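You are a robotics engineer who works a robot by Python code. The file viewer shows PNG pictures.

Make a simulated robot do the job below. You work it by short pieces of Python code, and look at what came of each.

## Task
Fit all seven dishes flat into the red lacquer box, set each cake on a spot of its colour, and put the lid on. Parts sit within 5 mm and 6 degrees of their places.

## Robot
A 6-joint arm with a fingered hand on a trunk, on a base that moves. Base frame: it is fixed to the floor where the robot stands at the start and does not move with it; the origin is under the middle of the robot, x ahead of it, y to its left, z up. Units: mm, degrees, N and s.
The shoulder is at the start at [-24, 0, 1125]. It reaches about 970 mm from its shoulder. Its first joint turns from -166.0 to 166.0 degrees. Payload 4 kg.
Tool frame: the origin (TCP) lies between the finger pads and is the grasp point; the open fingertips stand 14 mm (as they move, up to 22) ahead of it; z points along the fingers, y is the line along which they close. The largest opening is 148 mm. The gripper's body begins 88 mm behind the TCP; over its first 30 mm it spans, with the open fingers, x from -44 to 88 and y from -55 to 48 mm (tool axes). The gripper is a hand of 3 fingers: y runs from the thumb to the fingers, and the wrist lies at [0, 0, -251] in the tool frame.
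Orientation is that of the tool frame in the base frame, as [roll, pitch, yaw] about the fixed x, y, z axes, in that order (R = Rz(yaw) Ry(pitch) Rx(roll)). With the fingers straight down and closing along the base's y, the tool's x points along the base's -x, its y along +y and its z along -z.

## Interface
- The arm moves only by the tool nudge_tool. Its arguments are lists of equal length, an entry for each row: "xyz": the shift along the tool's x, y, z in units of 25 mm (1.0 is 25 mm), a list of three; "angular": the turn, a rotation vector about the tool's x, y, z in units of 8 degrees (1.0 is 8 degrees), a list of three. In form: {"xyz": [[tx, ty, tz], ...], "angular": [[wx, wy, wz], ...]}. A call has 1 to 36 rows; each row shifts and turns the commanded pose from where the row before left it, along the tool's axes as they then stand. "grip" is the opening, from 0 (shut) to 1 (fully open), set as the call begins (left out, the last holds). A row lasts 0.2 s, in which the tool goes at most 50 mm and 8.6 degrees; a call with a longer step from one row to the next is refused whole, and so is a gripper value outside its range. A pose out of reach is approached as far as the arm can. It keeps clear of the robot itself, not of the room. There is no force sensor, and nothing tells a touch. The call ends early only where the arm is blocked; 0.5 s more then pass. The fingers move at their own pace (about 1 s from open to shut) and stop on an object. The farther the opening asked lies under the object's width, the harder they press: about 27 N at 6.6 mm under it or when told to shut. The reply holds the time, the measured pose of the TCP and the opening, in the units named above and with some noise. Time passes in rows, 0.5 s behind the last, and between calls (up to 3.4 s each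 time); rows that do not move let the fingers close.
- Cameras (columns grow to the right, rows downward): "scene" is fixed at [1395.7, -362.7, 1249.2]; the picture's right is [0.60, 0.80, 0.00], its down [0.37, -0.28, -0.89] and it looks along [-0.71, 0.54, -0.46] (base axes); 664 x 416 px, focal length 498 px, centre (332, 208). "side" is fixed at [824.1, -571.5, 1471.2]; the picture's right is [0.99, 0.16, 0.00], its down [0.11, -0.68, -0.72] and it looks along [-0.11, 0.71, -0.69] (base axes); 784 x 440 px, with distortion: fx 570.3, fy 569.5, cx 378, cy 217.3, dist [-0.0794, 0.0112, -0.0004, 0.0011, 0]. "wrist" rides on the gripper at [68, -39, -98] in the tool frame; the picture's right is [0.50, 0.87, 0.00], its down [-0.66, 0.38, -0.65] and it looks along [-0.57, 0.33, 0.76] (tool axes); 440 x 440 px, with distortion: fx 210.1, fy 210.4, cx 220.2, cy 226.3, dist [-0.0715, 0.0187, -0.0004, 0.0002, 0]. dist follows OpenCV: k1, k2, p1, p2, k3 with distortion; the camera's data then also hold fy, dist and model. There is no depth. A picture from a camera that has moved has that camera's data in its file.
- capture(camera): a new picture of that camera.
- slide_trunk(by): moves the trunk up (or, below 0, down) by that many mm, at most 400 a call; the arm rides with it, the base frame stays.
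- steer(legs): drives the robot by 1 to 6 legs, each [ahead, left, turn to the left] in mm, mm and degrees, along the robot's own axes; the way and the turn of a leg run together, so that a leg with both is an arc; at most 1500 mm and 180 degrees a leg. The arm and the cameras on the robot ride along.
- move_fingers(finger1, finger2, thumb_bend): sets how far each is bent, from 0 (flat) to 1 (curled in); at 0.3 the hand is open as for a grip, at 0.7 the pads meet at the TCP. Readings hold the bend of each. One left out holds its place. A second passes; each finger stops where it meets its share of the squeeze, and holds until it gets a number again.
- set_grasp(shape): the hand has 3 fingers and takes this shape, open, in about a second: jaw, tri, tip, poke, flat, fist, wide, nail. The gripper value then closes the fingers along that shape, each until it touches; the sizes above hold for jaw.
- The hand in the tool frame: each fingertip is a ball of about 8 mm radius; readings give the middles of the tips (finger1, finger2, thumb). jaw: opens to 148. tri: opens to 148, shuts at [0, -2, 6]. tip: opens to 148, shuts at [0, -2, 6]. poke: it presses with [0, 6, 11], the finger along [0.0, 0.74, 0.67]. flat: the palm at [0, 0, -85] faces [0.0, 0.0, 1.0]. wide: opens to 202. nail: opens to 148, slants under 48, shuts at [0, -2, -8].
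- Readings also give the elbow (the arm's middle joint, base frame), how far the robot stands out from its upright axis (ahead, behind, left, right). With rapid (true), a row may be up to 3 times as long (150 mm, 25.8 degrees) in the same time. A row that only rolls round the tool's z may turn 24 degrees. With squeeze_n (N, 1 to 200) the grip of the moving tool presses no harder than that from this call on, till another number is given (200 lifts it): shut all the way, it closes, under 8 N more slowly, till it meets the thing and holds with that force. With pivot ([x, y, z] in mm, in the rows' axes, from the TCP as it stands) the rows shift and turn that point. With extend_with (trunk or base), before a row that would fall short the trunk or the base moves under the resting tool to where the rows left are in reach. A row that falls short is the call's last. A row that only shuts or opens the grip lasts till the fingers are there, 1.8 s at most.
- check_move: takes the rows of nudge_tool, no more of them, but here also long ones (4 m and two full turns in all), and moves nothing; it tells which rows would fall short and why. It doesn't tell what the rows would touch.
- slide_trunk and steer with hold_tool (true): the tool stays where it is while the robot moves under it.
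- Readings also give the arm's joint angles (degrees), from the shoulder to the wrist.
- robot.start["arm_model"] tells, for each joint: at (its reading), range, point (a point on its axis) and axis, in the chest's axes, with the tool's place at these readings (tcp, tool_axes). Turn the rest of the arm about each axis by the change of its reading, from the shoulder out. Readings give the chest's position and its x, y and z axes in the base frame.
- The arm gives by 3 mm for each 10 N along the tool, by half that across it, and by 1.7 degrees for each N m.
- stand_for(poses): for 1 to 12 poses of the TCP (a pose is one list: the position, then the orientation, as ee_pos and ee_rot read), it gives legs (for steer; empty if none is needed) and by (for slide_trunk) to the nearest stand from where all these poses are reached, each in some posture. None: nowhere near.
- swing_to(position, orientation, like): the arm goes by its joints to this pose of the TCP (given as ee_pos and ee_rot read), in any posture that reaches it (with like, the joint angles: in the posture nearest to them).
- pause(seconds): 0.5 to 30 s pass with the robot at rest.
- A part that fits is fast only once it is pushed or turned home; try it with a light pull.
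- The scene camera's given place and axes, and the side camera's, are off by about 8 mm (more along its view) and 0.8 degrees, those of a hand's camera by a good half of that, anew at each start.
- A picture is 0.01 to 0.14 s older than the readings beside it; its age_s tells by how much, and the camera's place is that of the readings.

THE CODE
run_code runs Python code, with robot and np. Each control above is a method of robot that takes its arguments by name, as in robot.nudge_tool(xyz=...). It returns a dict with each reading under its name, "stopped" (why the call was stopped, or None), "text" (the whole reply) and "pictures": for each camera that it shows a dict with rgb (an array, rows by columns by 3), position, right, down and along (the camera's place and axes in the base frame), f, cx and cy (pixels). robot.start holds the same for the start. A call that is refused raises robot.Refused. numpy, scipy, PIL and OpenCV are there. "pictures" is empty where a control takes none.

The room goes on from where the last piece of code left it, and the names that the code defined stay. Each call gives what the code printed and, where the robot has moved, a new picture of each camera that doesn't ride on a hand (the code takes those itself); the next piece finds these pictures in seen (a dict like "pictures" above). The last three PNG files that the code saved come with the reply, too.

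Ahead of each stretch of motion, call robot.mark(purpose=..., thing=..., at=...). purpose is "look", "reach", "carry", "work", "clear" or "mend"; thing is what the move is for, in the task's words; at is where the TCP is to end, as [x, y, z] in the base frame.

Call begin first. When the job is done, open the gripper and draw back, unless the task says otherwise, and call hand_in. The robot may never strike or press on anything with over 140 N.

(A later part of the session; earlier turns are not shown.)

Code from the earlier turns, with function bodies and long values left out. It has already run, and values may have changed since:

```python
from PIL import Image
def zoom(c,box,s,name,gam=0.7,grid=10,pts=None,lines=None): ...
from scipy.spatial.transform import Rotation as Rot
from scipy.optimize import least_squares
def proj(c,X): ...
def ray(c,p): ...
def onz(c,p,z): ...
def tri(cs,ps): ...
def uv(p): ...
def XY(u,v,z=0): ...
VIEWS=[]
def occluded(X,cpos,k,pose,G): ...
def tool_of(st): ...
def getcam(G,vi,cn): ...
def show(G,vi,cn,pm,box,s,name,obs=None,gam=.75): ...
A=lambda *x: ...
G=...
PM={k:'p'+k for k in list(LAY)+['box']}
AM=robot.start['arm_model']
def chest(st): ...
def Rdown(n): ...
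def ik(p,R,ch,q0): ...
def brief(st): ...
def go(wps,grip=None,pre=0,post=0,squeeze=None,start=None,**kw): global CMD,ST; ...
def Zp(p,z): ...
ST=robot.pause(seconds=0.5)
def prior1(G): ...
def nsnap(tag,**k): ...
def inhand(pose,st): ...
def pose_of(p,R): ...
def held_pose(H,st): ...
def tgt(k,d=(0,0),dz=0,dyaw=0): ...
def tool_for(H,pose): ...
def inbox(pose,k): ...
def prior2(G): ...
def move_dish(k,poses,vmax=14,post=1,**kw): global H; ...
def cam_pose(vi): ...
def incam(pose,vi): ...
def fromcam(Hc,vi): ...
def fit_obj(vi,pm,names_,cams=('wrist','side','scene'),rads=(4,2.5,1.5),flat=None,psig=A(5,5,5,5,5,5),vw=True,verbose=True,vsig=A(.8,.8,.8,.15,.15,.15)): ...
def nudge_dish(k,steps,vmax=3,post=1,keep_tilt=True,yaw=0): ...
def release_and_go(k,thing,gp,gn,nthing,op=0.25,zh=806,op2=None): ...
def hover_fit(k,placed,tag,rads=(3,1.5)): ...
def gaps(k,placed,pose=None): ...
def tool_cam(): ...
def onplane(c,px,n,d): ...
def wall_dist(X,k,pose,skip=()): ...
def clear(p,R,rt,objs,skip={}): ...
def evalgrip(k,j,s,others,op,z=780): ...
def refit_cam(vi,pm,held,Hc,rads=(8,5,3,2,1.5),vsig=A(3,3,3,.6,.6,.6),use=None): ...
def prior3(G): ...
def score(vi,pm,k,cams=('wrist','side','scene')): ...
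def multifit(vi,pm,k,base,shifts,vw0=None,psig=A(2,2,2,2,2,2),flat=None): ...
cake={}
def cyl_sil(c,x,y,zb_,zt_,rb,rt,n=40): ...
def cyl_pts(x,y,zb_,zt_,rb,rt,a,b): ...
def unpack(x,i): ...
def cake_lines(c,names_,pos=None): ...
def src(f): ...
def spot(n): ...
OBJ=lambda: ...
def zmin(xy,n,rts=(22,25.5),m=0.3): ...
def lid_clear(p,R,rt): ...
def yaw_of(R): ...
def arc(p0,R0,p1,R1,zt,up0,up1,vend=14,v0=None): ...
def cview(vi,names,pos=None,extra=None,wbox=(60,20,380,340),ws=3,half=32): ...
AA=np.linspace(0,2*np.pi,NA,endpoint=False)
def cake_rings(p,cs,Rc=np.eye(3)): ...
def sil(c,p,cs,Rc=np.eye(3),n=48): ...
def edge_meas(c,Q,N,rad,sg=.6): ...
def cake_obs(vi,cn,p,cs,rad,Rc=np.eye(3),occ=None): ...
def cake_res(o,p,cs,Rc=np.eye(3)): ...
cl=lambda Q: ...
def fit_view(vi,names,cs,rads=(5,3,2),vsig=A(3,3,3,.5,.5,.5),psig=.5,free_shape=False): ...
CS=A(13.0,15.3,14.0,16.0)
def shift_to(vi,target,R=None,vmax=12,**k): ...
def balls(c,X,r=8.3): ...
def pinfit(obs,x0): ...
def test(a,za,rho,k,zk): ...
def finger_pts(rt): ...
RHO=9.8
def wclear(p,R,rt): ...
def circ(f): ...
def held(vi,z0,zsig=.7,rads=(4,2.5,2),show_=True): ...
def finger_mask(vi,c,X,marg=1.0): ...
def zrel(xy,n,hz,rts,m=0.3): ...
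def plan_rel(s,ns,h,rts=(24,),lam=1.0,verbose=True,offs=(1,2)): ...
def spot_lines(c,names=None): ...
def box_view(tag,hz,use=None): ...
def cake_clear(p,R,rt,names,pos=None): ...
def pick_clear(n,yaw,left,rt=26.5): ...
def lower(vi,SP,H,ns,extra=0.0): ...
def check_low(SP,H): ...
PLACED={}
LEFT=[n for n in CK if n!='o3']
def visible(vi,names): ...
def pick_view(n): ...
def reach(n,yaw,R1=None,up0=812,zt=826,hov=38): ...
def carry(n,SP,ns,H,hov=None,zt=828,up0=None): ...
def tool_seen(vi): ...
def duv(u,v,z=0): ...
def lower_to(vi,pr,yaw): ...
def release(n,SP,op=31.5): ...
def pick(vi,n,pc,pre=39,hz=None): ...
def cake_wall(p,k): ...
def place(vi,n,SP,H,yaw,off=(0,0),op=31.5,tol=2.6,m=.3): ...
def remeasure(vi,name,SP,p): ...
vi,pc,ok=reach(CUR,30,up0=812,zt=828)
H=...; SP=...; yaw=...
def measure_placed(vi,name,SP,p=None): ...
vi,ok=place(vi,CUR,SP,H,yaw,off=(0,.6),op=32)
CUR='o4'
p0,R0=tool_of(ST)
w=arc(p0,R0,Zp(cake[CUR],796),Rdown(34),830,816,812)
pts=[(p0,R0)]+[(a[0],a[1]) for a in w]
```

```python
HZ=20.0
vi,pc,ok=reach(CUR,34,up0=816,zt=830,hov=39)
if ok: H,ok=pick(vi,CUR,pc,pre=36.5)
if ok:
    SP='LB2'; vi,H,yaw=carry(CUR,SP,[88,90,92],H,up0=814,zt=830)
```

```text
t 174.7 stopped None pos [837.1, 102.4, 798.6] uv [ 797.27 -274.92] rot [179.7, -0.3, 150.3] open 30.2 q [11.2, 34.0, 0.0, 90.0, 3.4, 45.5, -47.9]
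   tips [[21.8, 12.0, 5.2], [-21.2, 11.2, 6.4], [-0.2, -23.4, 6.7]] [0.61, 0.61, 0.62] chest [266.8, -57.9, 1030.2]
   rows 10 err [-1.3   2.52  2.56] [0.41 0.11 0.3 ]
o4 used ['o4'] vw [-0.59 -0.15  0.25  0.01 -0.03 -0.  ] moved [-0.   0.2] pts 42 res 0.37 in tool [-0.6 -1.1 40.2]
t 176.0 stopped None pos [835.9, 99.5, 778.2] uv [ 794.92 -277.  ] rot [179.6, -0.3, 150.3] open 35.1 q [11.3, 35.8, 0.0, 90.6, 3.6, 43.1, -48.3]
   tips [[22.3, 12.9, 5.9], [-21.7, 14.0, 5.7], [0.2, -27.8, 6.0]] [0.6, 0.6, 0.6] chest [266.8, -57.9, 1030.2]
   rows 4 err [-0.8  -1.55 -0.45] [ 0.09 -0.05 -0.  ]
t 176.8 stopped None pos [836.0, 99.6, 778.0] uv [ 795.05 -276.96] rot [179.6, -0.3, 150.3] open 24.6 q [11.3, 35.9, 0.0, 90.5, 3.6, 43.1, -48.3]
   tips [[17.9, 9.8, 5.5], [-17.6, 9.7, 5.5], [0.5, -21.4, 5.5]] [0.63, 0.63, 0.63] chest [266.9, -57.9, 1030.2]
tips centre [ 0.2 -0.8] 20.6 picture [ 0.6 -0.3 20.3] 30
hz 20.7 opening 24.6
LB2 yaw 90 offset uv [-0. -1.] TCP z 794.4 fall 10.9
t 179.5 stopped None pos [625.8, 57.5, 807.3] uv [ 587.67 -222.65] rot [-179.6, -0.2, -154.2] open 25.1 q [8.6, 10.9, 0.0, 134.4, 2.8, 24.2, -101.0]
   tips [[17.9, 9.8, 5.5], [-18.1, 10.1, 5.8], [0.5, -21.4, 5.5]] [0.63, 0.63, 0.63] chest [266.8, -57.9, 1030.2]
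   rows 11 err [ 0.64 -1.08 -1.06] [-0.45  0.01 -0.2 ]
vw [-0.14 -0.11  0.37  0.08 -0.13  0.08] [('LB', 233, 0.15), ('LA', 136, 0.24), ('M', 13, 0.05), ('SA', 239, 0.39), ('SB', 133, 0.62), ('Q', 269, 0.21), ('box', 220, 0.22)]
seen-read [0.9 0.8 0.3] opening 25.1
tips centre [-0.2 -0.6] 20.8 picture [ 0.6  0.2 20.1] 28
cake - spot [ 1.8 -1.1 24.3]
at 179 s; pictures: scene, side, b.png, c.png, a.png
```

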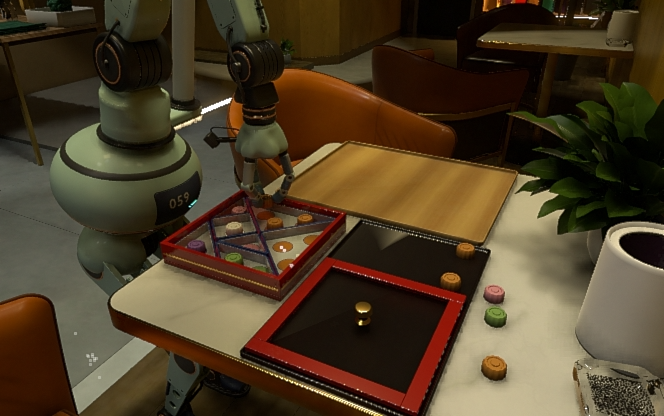

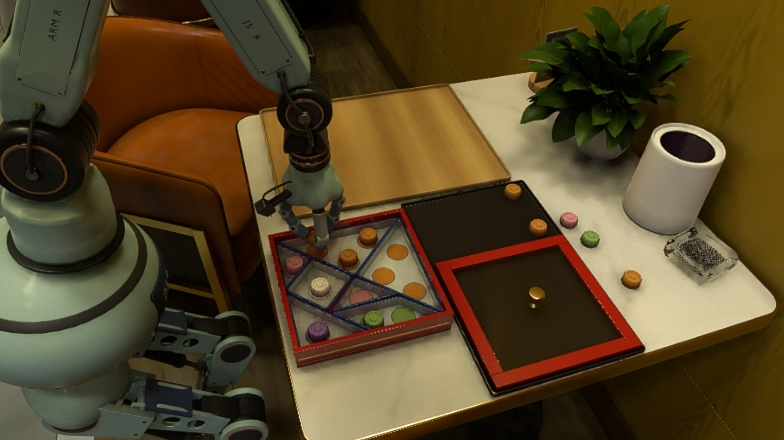

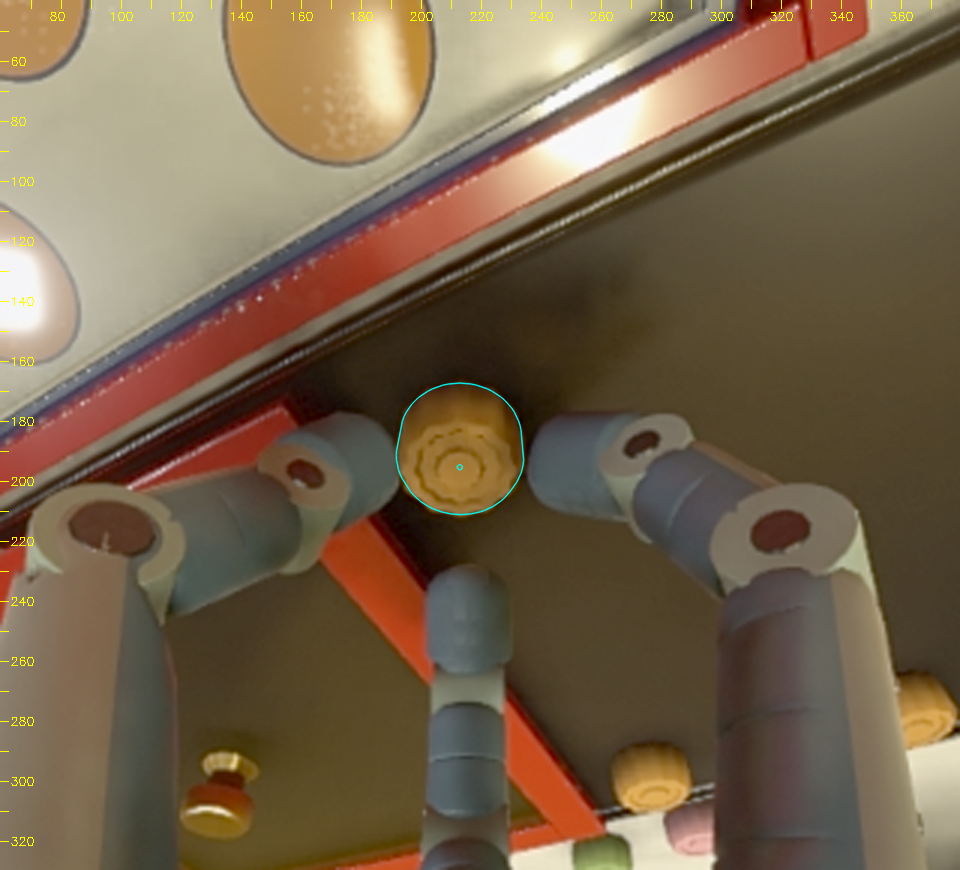

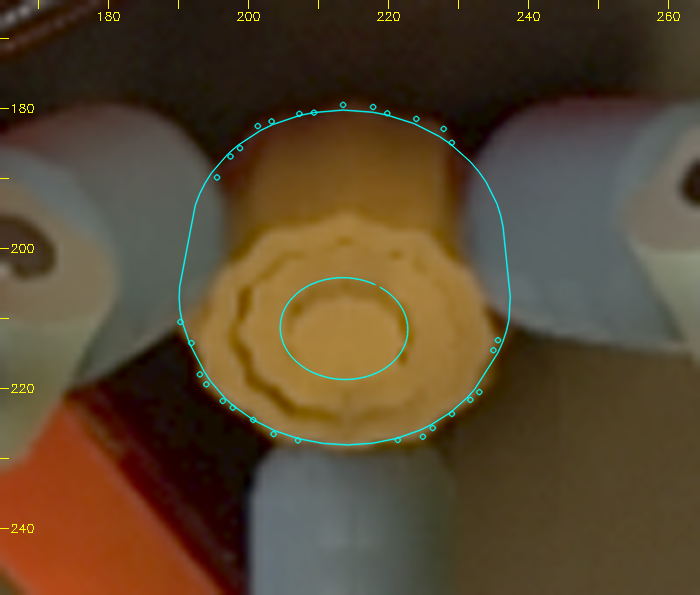

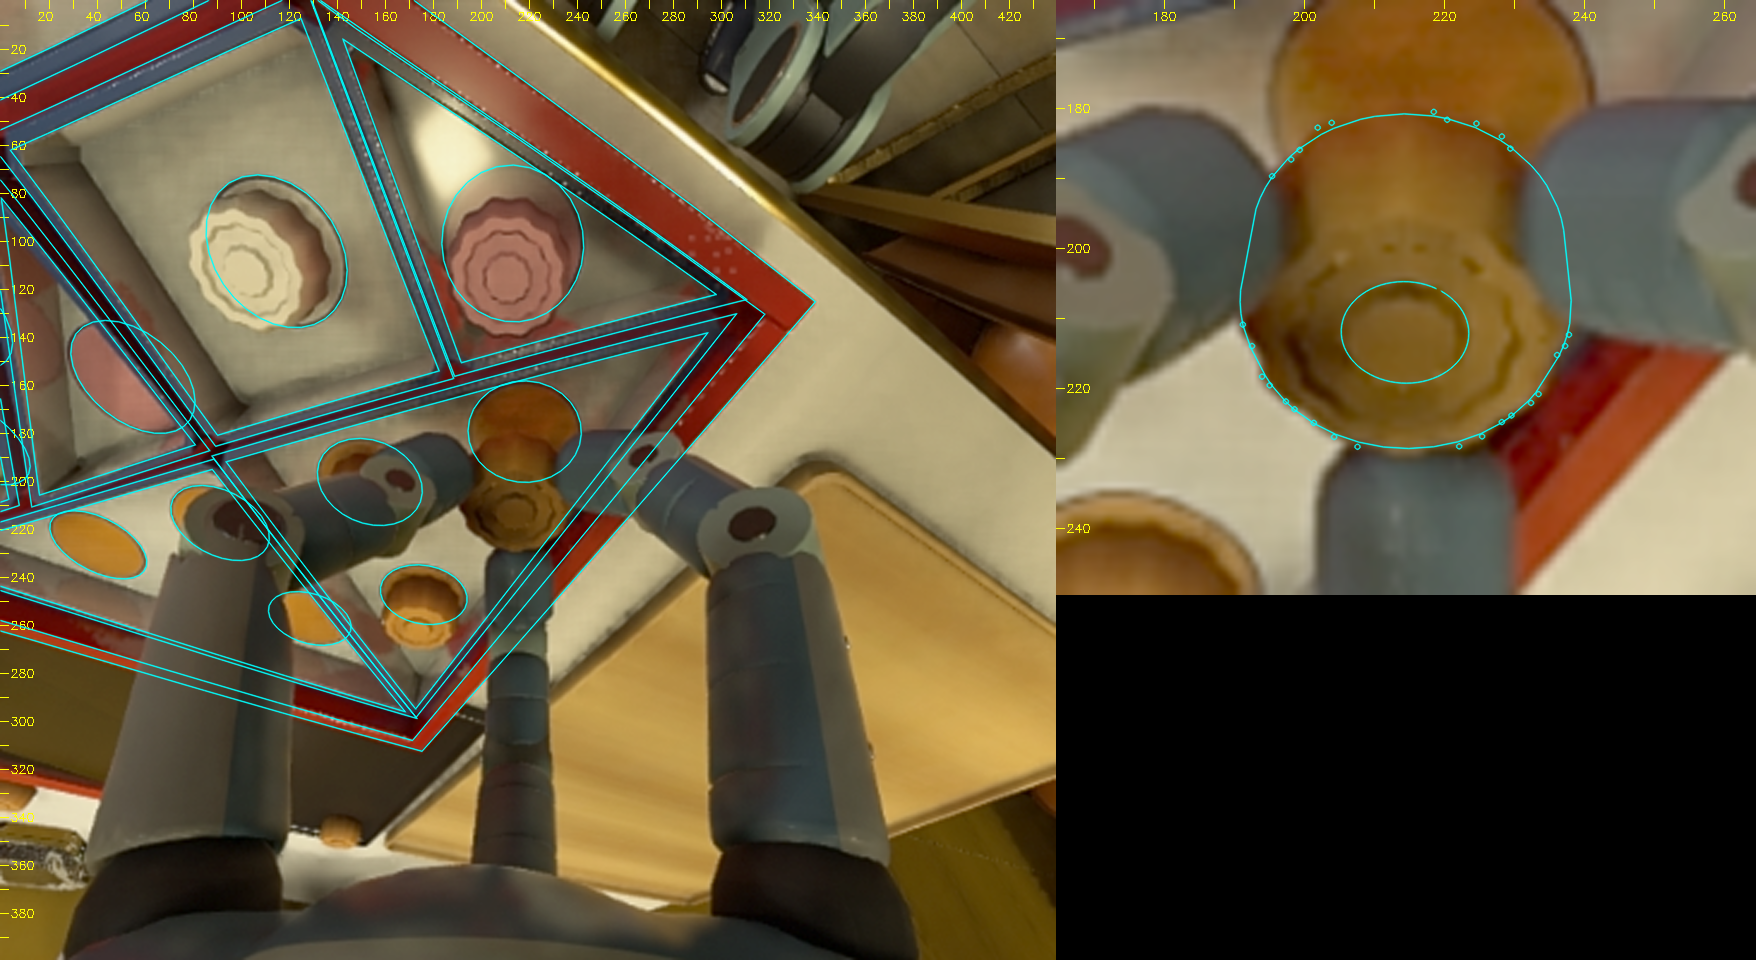

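```python
for n_ in('p1','w1'): remeasure(vi,n_,PLACED[n_][0],PLACED[n_][1])
vi,ok=place(vi,CUR,SP,H,yaw,off=(-.3,-.9),op=32)
```

```text
p1 SA0 [2.1 2.1] 0.66 40
w1 Q0 [ 0.3 -0.5] 0.43 41
release z 793.8 fall 10.5
t 180.5 stopped None pos [625.0, 58.0, 793.3] uv [ 587.17 -221.85] rot [179.7, 0.3, -153.9] open 25.3 q [9.2, 12.8, 0.0, 135.2, 5.9, 21.1, -104.8]
   tips [[17.9, 9.8, 5.5], [-17.5, 9.6, 6.1], [0.5, -21.4, 5.5]] [0.63, 0.63, 0.63] chest [266.9, -57.9, 1030.2]
   rows 3 err [ 0.91  0.51 -0.21] [ 0.29 -0.11  0.03]
vw [ 0.22  0.84 -0.69  0.05 -0.15  0.02] [('LB', 214, 0.17), ('LA', 120, 0.23), ('SA', 267, 0.35), ('SB', 104, 0.56), ('Q', 273, 0.23), ('box', 219, 0.17)]
cake - spot [ 0.1 -0.9 10.2] clear held 1.6 open 0.0
uv [-0.3 -0.9 10.2] cake-wall 6.9
t 181.3 stopped None pos [624.9, 58.0, 793.4] uv [ 587.08 -221.81] rot [179.7, 0.3, -153.9] open 30.7 q [9.2, 12.8, 0.0, 135.2, 5.9, 21.1, -104.8]
   tips [[20.4, 11.9, 6.0], [-20.6, 12.1, 6.1], [0.5, -23.4, 5.7]] [0.61, 0.61, 0.62] chest [266.8, -57.9, 1030.2]
vw [ 0.04  0.85 -0.64  0.05 -0.15  0.03] [('LB', 224, 0.19), ('LA', 115, 0.23), ('SA', 266, 0.32), ('SB', 107, 0.57), ('Q', 277, 0.23), ('box', 225, 0.17)]
o4 on LB2 off [ 0.6 -0.5] 0.8 34
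at 181 s; pictures: scene, side, a.png
```

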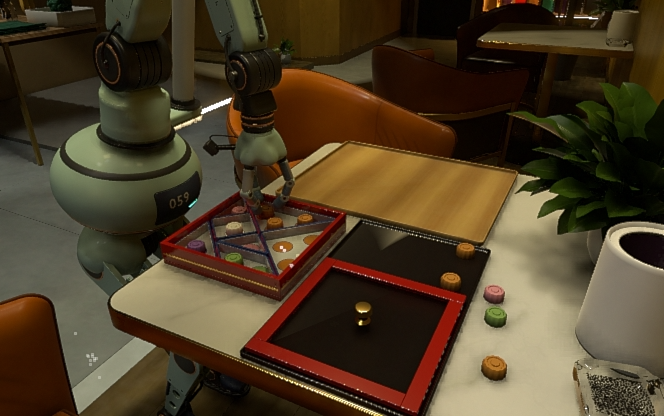

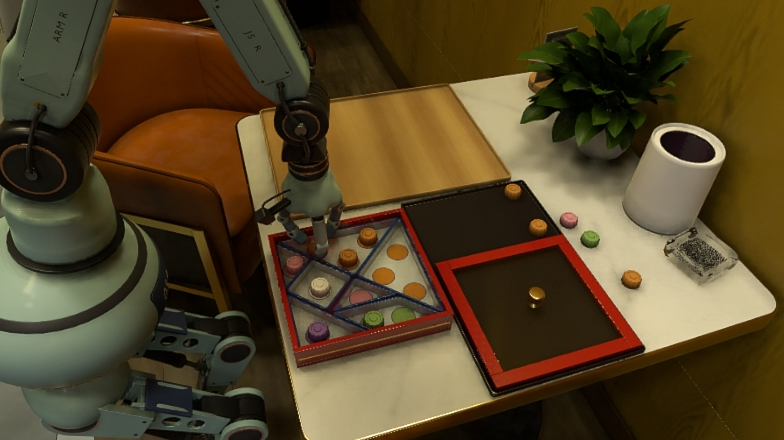

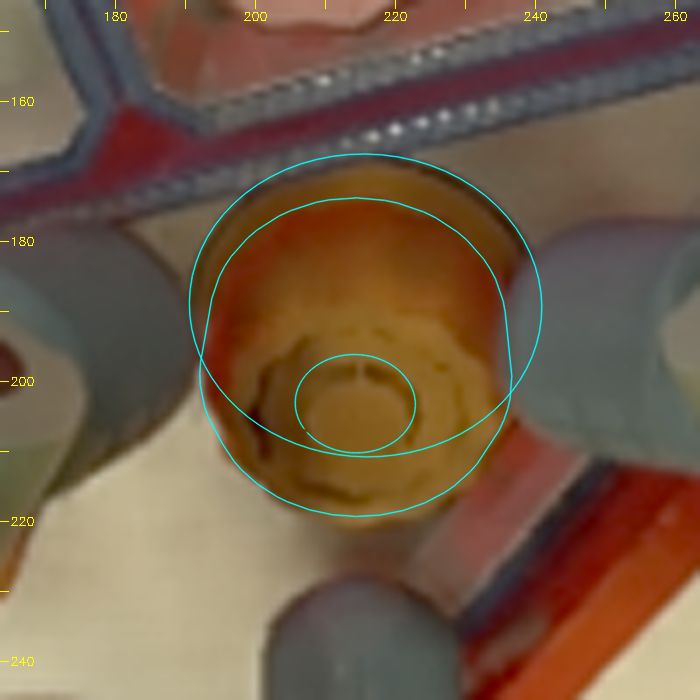

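```python
c=getcam(G,vi,'side'); 
def onv(c,px,v):
    d=ray(c,px); ev=duv(0,1); t=(v-c['position']@ev)/(d@ev); p=c['position']+t*d; return np.round(np.r_[uv(p)[:2],p[2]])
print('cam',uv(c['position']))
for px in[(168,285),(160,260),(135,390),(128,415)]: print(px,onv(c,A(*px),-170))
for px in[(255,345),(267,425)]: print('wheel',px,[np.round(uv(onz(c,A(*px),z))[:2]) for z in(60,100)])
ims=[zoom(c,(0,140,340,440),3,None,gam=.5),zoom(getcam(G,vi,'scene'),(0,116,340,416),3,None,gam=.45)]
Image.fromarray(np.hstack(ims)).save('a.png')
vs=[i for i,v in enumerate(VIEWS) if v.get('tag','')=='p1 over SA0']; print(vs,list(VIEWS[-1].keys()))
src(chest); print(chest(ST)); print(AM['range'])
```

```text
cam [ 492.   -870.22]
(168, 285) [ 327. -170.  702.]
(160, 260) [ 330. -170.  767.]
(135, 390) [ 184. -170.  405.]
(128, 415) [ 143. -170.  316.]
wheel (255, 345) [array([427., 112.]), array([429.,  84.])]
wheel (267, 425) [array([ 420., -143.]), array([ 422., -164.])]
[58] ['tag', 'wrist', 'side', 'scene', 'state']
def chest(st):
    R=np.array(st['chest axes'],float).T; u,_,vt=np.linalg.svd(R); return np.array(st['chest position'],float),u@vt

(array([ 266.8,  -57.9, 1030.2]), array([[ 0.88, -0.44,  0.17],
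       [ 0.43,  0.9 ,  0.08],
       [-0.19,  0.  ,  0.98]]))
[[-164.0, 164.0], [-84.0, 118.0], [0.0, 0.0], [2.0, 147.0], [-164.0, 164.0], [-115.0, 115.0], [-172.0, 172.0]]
at 181 s; pictures: none, as the robot has not moved
```

View a.png

```text
The path a.png is not an absolute path, it should start with `/`. Maybe you meant /a.png?
```

```python
c=getcam(G,58,'wrist')
L=[]
for u in(400,500,600,700): L.append(proj(c,np.array([XY(u,v,0) for v in np.linspace(-700,300,30)])))
for v in(-600,-400,-200,0): L.append(proj(c,np.array([XY(u,v,0) for u in np.linspace(250,800,30)])))
zoom(c,(0,0,440,140),3.6,'b.png',gam=.45,lines=L)
c=getcam(G,vi,'side'); L=[]
for u in(300,400,500,600,700): L.append(proj(c,np.array([XY(u,v,0) for v in np.linspace(-500,300,30)])))
for v in(-400,-200,0,200): L.append(proj(c,np.array([XY(u,v,0) for u in np.linspace(100,800,30)])))
a=zoom(c,(0,140,400,440),2.5,None,gam=.5,lines=L)
c=getcam(G,vi,'scene'); L=[]
for u in(300,400,500,600,700): L.append(proj(c,np.array([XY(u,v,0) for v in np.linspace(-700,300,30)])))
for v in(-600,-400,-200,0,200): L.append(proj(c,np.array([XY(u,v,0) for u in np.linspace(-100,800,30)])))
b=zoom(c,(0,116,340,416),2.5,None,gam=.45,lines=L)
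Image.fromarray(np.hstack([a,b])).save('c.png')
```

```text
at 181 s; pictures: b.png, c.png
```

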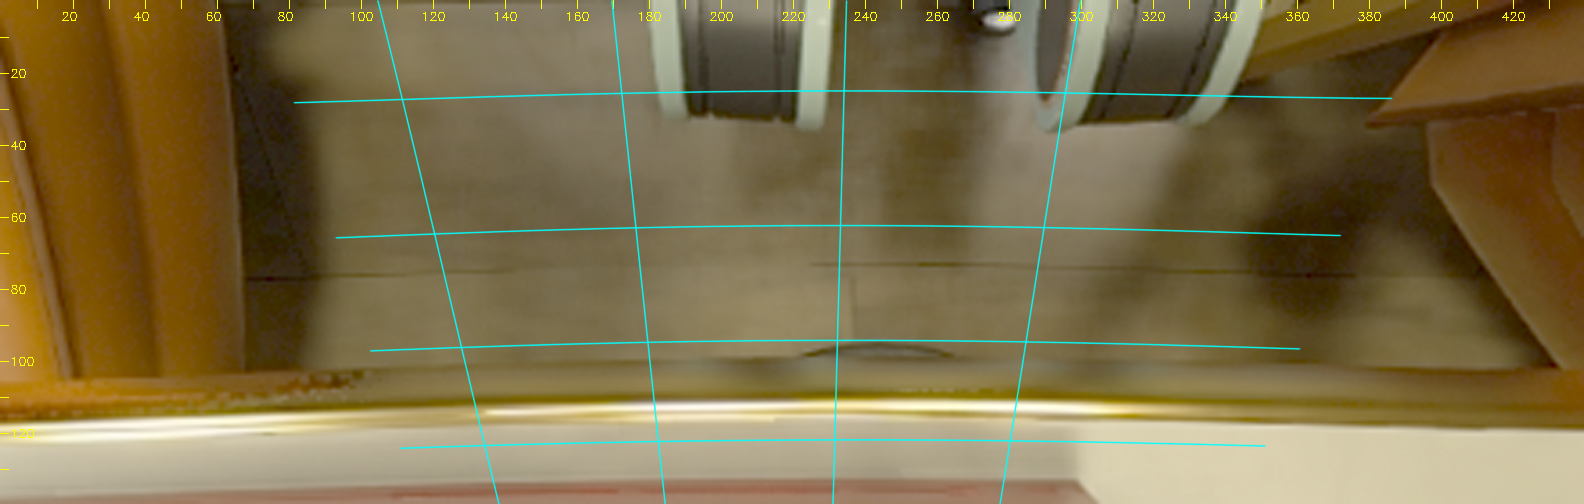

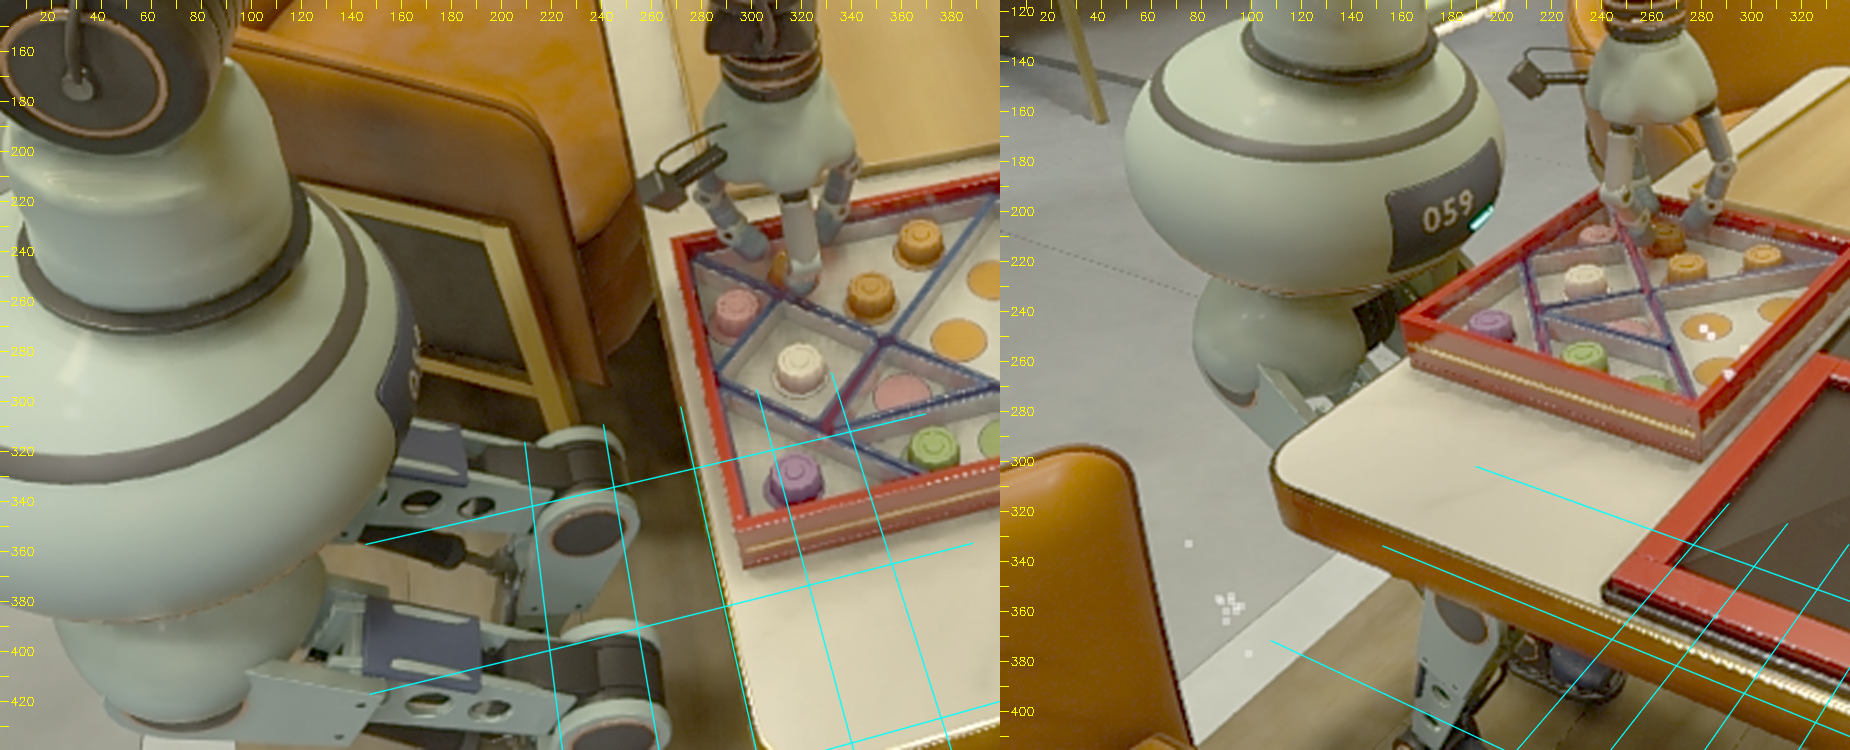

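```python
print('knee',np.round(uv(tri([getcam(G,58,'wrist'),getcam(G,vi,'side')],[A(205,32),A(266,408)]))),tri([getcam(G,58,'wrist'),getcam(G,vi,'side')],[A(205,32),A(266,408)]))
for px in[(158,160),(168,285),(163,305)]:
    print([onv(getcam(G,vi,'side'),A(*px),v) for v in(-100,-170,-240)])
ch=chest(ST); q0=ST['joint angles']
def Rtilt(n,t,bear):
    "yaw n, fingers leaning outward by t degrees along bearing (table frame)"
    ax=duv(np.sin(np.radians(bear)),-np.cos(np.radians(bear))); return Rot.from_rotvec(np.radians(t)*ax).as_matrix()@Rdown(n)
print(Rtilt(0,10,0)[:,2],duv(1,0))
def test_stand(du,dv,verbose=True):
    c2=(ch[0]+duv(du,dv),ch[1]); sh=A(246+du,-169+dv); out={}
    for n in LEFT:
        b=np.degrees(np.arctan2(*(np.array(uv(cake[n])[:2])-sh)[::-1]))
        for t in range(0,20,2):
            R=Rtilt(30,t,b); r=[ik(cake[n]+[0,0,z],R,c2,A(10,55,0,40,0,70,-40)) for z in(20,75)]
            if max(x[1] for x in r)<.3 and min(x[0][3] for x in r)>14: break
        out[n]=(t,int(r[0][0][3]))
    for nm,p,y in[('SB',Zp(spot('SB0'),795),30),('SBh',Zp(spot('SB0'),830),30),('box',Zp(G['pbox'][:3],820),60),('boxh',Zp(G['pbox'][:3],850),60)]:
        q,e=ik(p,Rdown(y),c2,A(20,10,0,135,10,25,-80)); out[nm]=(round(float(e),1),int(q[3]))
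    print(du,dv,out)
for du,dv in[(100,-30),(110,-30),(110,-60),(120,-30),(120,0),(100,-90),(130,0)]: test_stand(du,dv)
```

```text
knee [ 439. -275.] [514.63 -54.66 388.51]
[array([ 367., -100.,  917.]), array([ 378., -170.,  967.]), array([ 389., -240., 1018.])]
[array([ 311., -100.,  625.]), array([ 327., -170.,  702.]), array([ 344., -240.,  779.])]
[array([ 287., -100.,  570.]), array([ 306., -170.,  652.]), array([ 325., -240.,  734.])]
[ 0.16  0.08 -0.98] [0.9  0.44 0.  ]
100 -30 {'o2': (0, 71), 'o5': (0, 70), 'p2': (0, 42), 'g2': (0, 27), 'o6': (10, 30), 'SB': (0.0, 140), 'SBh': (0.0, 139), 'box': (0.0, 141), 'boxh': (0.0, 140)}
110 -30 {'o2': (0, 74), 'o5': (0, 73), 'p2': (0, 47), 'g2': (0, 36), 'o6': (8, 31), 'SB': (0.0, 141), 'SBh': (0.0, 140), 'box': (0.0, 143), 'boxh': (0.0, 142)}
110 -60 {'o2': (0, 74), 'o5': (0, 74), 'p2': (0, 49), 'g2': (0, 39), 'o6': (6, 31), 'SB': (0.0, 143), 'SBh': (0.0, 143), 'box': (0.0, 145), 'boxh': (0.0, 143)}
120 -30 {'o2': (0, 77), 'o5': (0, 76), 'p2': (0, 52), 'g2': (0, 42), 'o6': (4, 21), 'SB': (0.0, 143), 'SBh': (0.0, 142), 'box': (0.0, 145), 'boxh': (0.0, 143)}
120 0 {'o2': (0, 78), 'o5': (0, 75), 'p2': (0, 50), 'g2': (0, 39), 'o6': (8, 31), 'SB': (0.0, 140), 'SBh': (0.0, 139), 'box': (0.0, 142), 'boxh': (0.0, 141)}
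100 -90 {'o2': (0, 70), 'o5': (0, 71), 'p2': (0, 44), 'g2': (0, 34), 'o6': (6, 28), 'SB': (0.0, 143), 'SBh': (0.0, 143), 'box': (0.0, 144), 'boxh': (0.0, 143)}
130 0 {'o2': (0, 80), 'o5': (0, 78), 'p2': (0, 55), 'g2': (0, 45), 'o6': (4, 20), 'SB': (0.0, 142), 'SBh': (0.0, 141), 'box': (0.0, 144), 'boxh': (0.0, 143)}
at 181 s; pictures: none, as the robot has not moved
```

```python
p0,R0=tool_of(ST)
robot.mark(purpose='clear',thing='orange cake',at=Zp(p0,846).tolist())
go([(Zp(p0,812),R0,20),(Zp(p0+duv(12,0),846),R0)],start=(p0,R0))
robot.mark(purpose='reach',thing='orange cake',at=(cake['o2']+[0,0,20]).tolist())
ST=robot.steer(legs=[[115,-35,0]]); brief(ST); print(ST['robot x, y, heading'],ST['text'][:200])
vi=nsnap('stand 2'); refit_cam(vi,PM,None,None,rads=(8,5,3,2,1.5)); ps,Rs=tool_seen(vi); print('seen-read',ps-tool_of(ST)[0])
Image.fromarray(show(G,vi,'wrist',PM,(0,0,440,400),2.4,None)).save('a.png')
```

```text
t 182.3 stopped None pos [635.8, 63.6, 848.3] uv [ 599.33 -221.55] rot [179.7, 0.3, -153.9] open 31.0 q [9.1, 5.8, 0.0, 131.8, 4.0, 31.6, -102.6]
   tips [[20.7, 12.0, 6.2], [-20.6, 12.1, 6.1], [0.5, -23.4, 5.7]] [0.61, 0.61, 0.62] chest [266.8, -57.9, 1030.2]
   rows 3 err [0.11 0.34 2.3 ] [0. 0. 0.]
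t 184.0 stopped None pos [754.5, 81.0, 848.0] uv [ 713.65 -257.95] rot [179.7, 0.4, -154.1] open 31.0 q [9.1, 5.9, 0.0, 131.7, 4.0, 31.5, -102.6]
   tips [[20.7, 12.0, 6.2], [-20.6, 12.1, 6.1], [0.5, -23.4, 5.7]] [0.61, 0.61, 0.62] chest [386.1, -38.0, 1029.5]
[448.9, -4.0, 25.6] time_s: 184.0
ee_pos: [754.5, 81.0, 848.0]
ee_rot: [179.7, 0.4, -154.1]
opening: 31.0
shape: jaw
bend: [0.61, 0.61, 0.62]
fingertips: [[20.7, 12.0, 6.2], [-20.6, 12.1, 6.1], [0.5, -23.4, 5.7]]
joint a
vw [ 0.39 -0.75 -0.48 -0.15 -0.07  0.1 ] [('LB', 290, 0.23), ('LA', 430, 0.15), ('SB', 56, 0.7), ('P', 86, 0.2), ('box', 243, 0.17)]
seen-read [ 0.87 -0.04 -0.03]
at 184 s; pictures: scene, side, a.png
```

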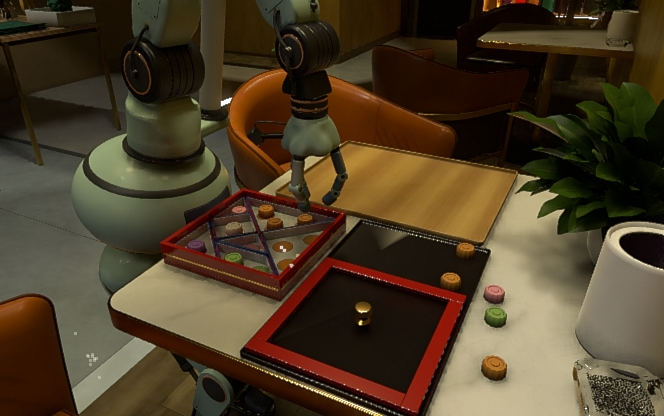

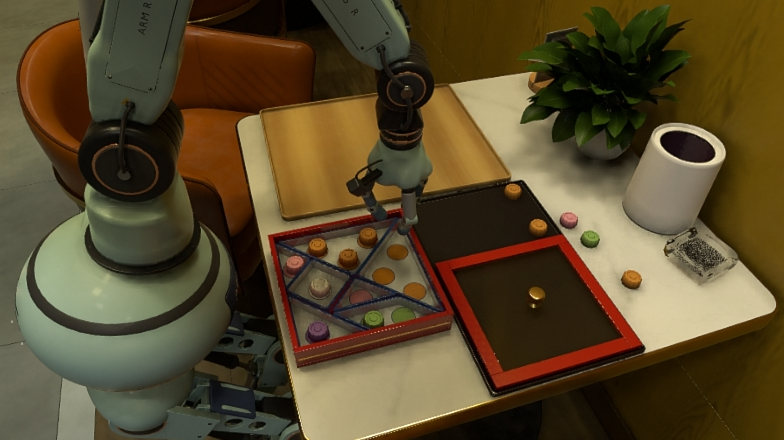

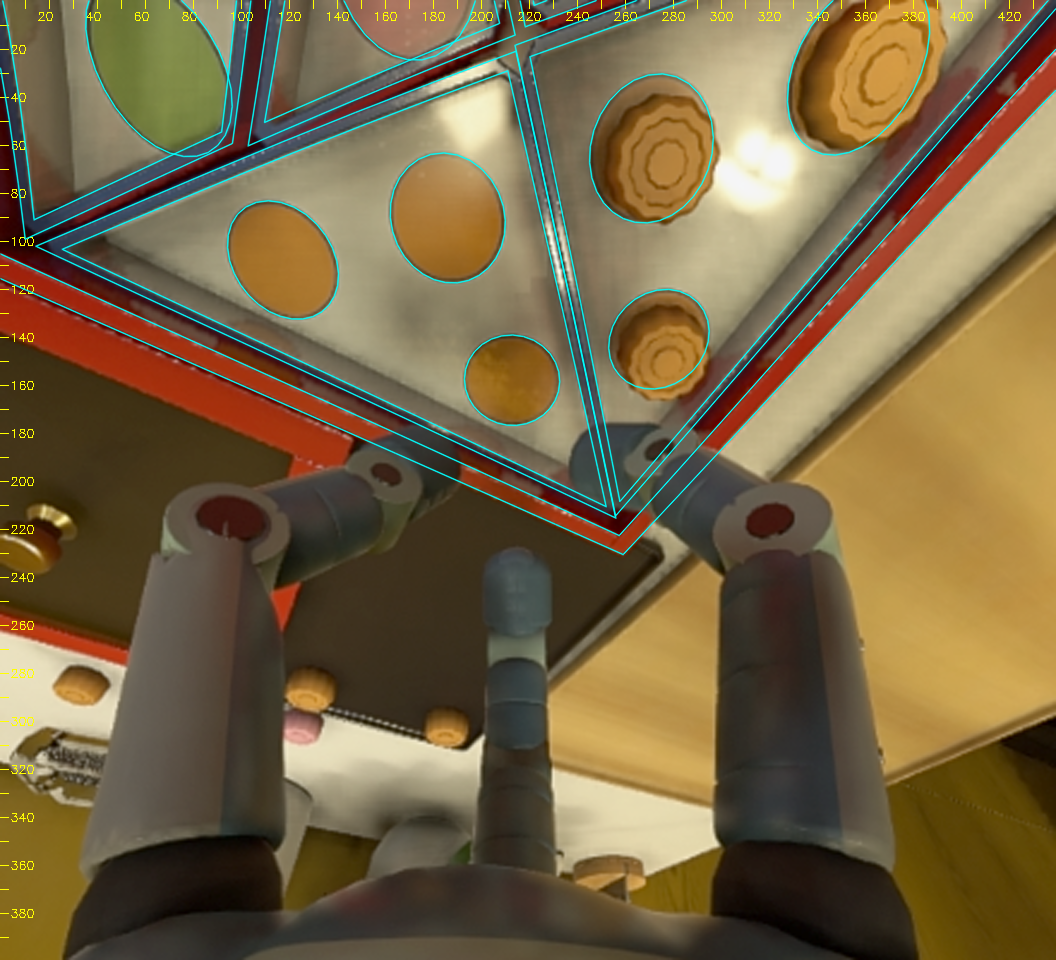

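```python
CUR='o2'; HZ=19.5
p0,R0=tool_of(ST); tp=cake[CUR]+[0,0,HZ]; R1=Rdown(80); e=(tp-p0)*[1,1,0]; e/=np.linalg.norm(e)
go([(Zp(tp-e*30,826),Rdown(81)),(Zp(tp-e*8,817),R1),(Zp(tp,806),R1),(Zp(tp,796),R1,14)],start=(p0,R0))
vi,pc,ok=pick_view(CUR)
if ok: H,ok=pick(vi,CUR,pc)
if ok:
    SP='LA1'; vi,H,yaw=carry(CUR,SP,[-2,0,2],H,zt=830)
```

```text
t 186.5 stopped None pos [952.5, 267.6, 795.1] uv [ 973.41 -177.03] rot [179.8, -0.1, -163.7] open 31.1 q [-2.9, 40.7, 0.0, 76.3, -0.5, 52.3, -77.6]
   tips [[20.7, 12.0, 6.2], [-20.6, 12.1, 6.1], [0.5, -23.4, 5.7]] [0.61, 0.61, 0.62] chest [387.1, -38.6, 1030.4]
   rows 10 err [ 1.46  1.54 -0.9 ] [0.16 0.15 0.3 ]
o2 used ['o2', 'o5', 'g2'] vw [-0.82  0.24  0.27  0.08  0.06  0.05] moved [ 0.  -0.4] pts 41 res 0.5 in tool [ 2.  -0.7 38.1]
t 187.6 stopped None pos [950.0, 264.6, 777.3] uv [ 969.85 -178.63] rot [179.8, -0.1, -163.7] open 37.0 q [-2.8, 42.0, 0.0, 77.1, -0.4, 50.2, -77.7]
   tips [[23.7, 13.0, 5.6], [-25.0, 14.8, 5.9], [0.0, -27.5, 5.8]] [0.59, 0.59, 0.6] chest [387.1, -38.6, 1030.4]
   rows 4 err [-0.68 -1.44 -0.18] [0. 0. 0.]
t 188.9 stopped None pos [949.9, 264.6, 777.4] uv [ 969.76 -178.59] rot [179.8, -0.1, -163.7] open 25.2 q [-2.8, 42.0, 0.0, 77.1, -0.4, 50.1, -77.7]
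   tips [[17.9, 10.1, 5.6], [-17.9, 10.3, 5.8], [0.3, -19.3, 6.2]] [0.63, 0.63, 0.63] chest [387.1, -38.6, 1030.4]
tips centre [-0.1  0.9] 20.2 picture [ 0.4  0.5 20.3] 29
hz 20.8 opening 25.2
LA1 yaw -2 offset uv [ 1. -0.] TCP z 786.8 fall 3.4
t 192.1 stopped None pos [741.3, 25.4, 803.0] uv [ 677.41 -302.14] rot [-179.7, 0.2, 113.7] open 24.7 q [17.2, 10.6, 0.0, 137.3, 7.8, 22.1, -22.2]
   tips [[17.9, 10.1, 5.6], [-17.9, 10.3, 5.8], [0.3, -19.3, 6.2]] [0.63, 0.63, 0.64] chest [387.1, -38.6, 1030.4]
   rows 14 err [-1.76  2.15  0.  ] [-0.3   0.19 -0.3 ]
vw [-0.65  0.06 -0.16 -0.07 -0.21  0.01] [('LB', 449, 0.2), ('LA', 273, 0.16), ('M', 95, 0.37), ('SA', 10, 0.17), ('SB', 50, 0.51), ('Q', 205, 0.26), ('P', 70, 0.22), ('box', 237, 0.14)]
seen-read [ 0.1 -0.3 -0.1] opening 24.7
tips centre [-0.1  0.9] 20.2 picture [ 0.5  0.6 20.2] 25
cake - spot [-0.8  2.2 19.6]
at 192 s; pictures: scene, side, b.png, c.png, a.png
```

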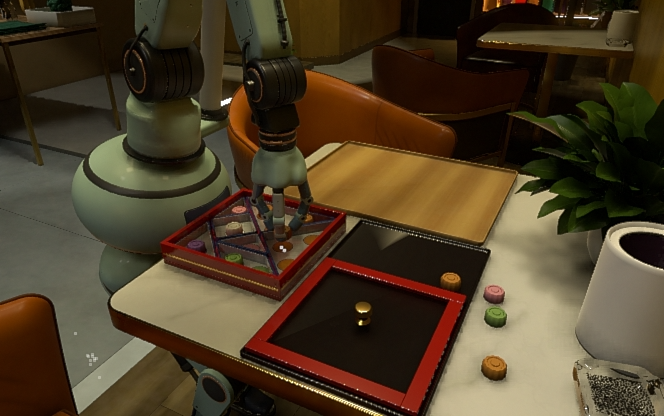

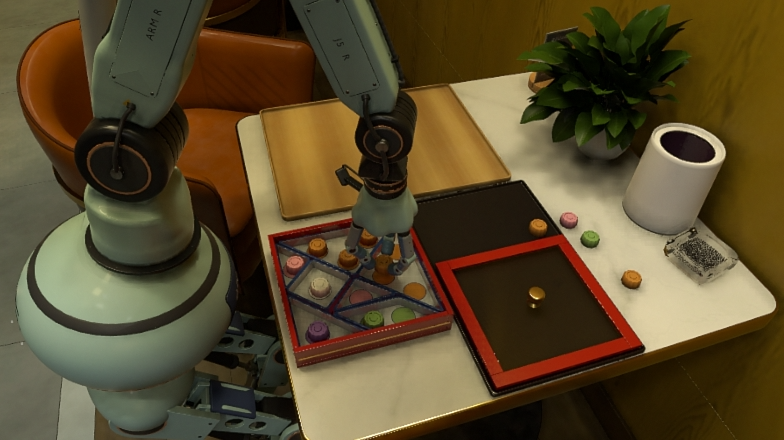

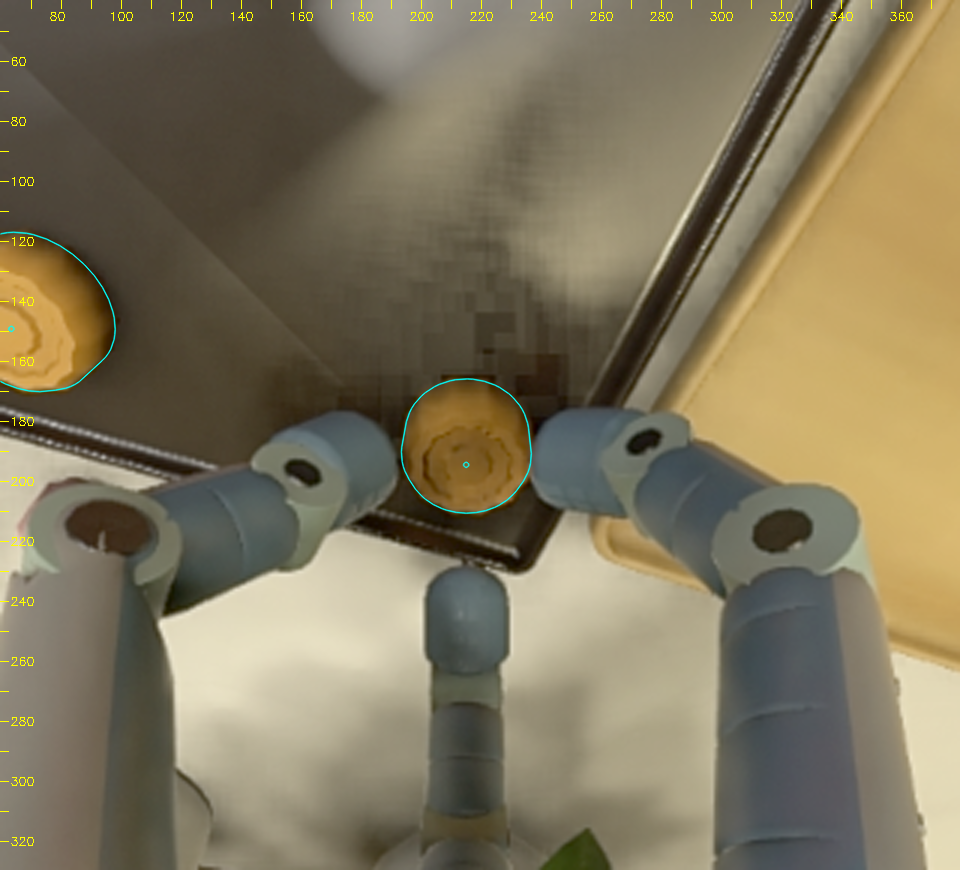

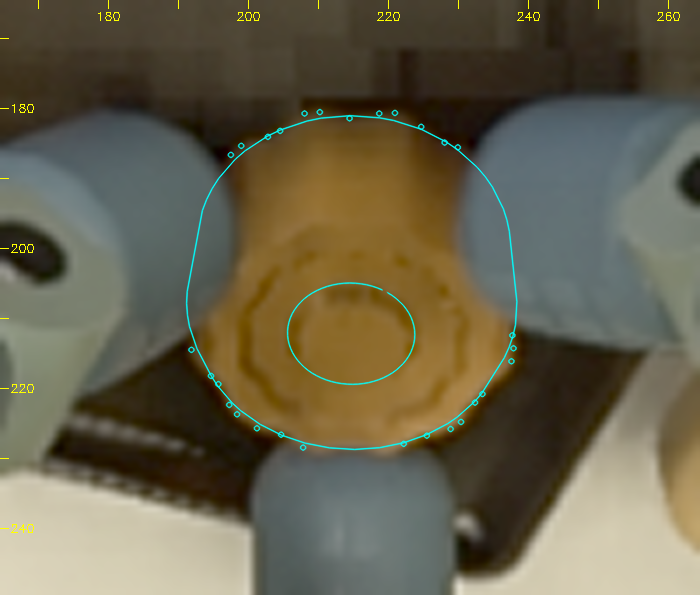

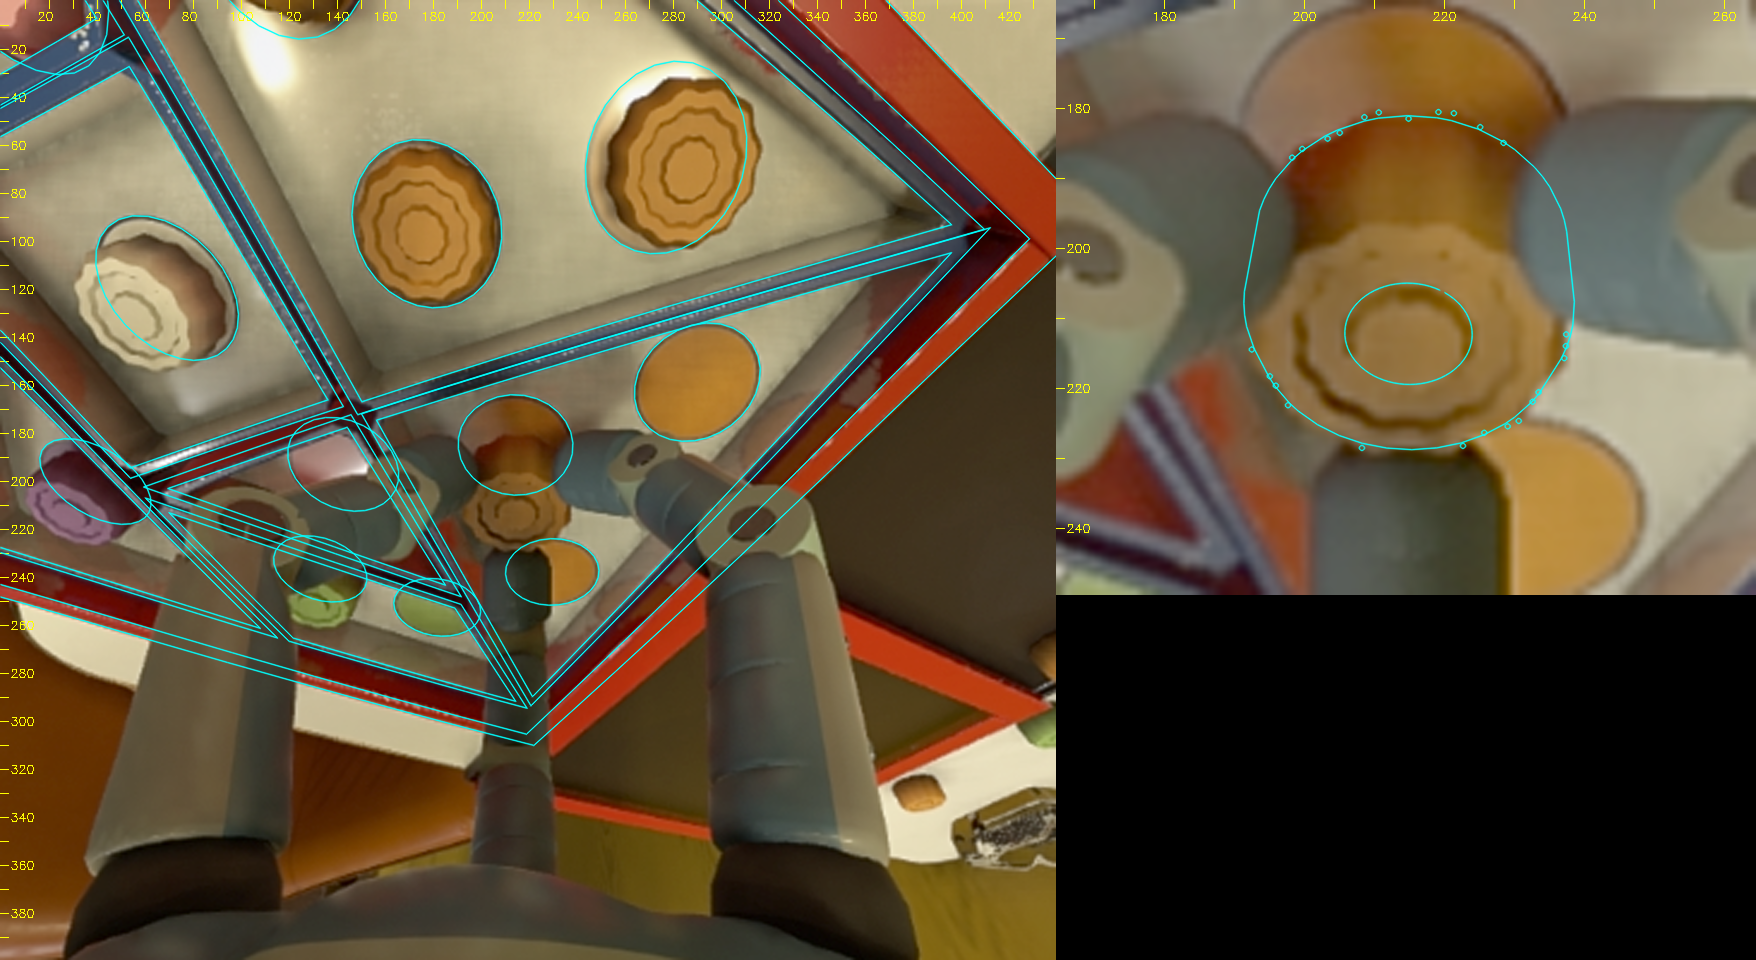

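```python
for n_ in('o3','o1','w1'): remeasure(vi,n_,PLACED[n_][0],PLACED[n_][1])
vi,ok=place(vi,CUR,SP,H,yaw,off=(.8,.3),op=32)
```

```text
o3 LB1 [-0.2  1.7] 0.52 38
o1 LB0 [0.9 1.4] 0.59 48
w1 Q0 [1.1 0.2] 0.48 47
release z 787.5 fall 4.1
t 193.1 stopped None pos [743.2, 23.2, 788.8] uv [ 678.15 -304.95] rot [179.7, 0.0, 114.2] open 24.7 q [17.8, 13.1, 0.0, 137.5, 10.2, 19.2, -25.7]
   tips [[17.9, 10.1, 5.6], [-17.9, 10.3, 5.8], [0.3, -19.3, 6.2]] [0.63, 0.63, 0.64] chest [387.1, -38.6, 1030.4]
   rows 3 err [ 0.56 -0.47  1.23] [ 0.01 -0.29  0.11]
vw [-0.3  -0.4   0.49 -0.1  -0.12 -0.08] [('LB', 462, 0.28), ('LA', 270, 0.15), ('M', 69, 0.44), ('SB', 60, 0.45), ('Q', 185, 0.26), ('P', 78, 0.25), ('box', 199, 0.14)]
cake - spot [ 1.1 -0.1  4.7] clear held 3.0 open 0.8
uv [ 0.9 -0.6  4.7] cake-wall 14.5
t 194.0 stopped None pos [743.2, 23.1, 788.7] uv [ 678.11 -305.04] rot [179.7, 0.0, 114.2] open 31.0 q [17.8, 13.1, 0.0, 137.5, 10.2, 19.2, -25.8]
   tips [[21.4, 11.0, 5.6], [-20.8, 12.0, 5.7], [-0.2, -24.6, 6.5]] [0.62, 0.62, 0.62] chest [387.1, -38.6, 1030.4]
vw [-0.3  -0.49  0.46 -0.11 -0.12 -0.07] [('LB', 461, 0.26), ('LA', 299, 0.16), ('M', 60, 0.45), ('SB', 53, 0.49), ('Q', 186, 0.27), ('P', 84, 0.27), ('box', 195, 0.14)]
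o2 on LA1 off [0.7 0.7] 1.0 36
at 194 s; pictures: scene, side, a.png
```

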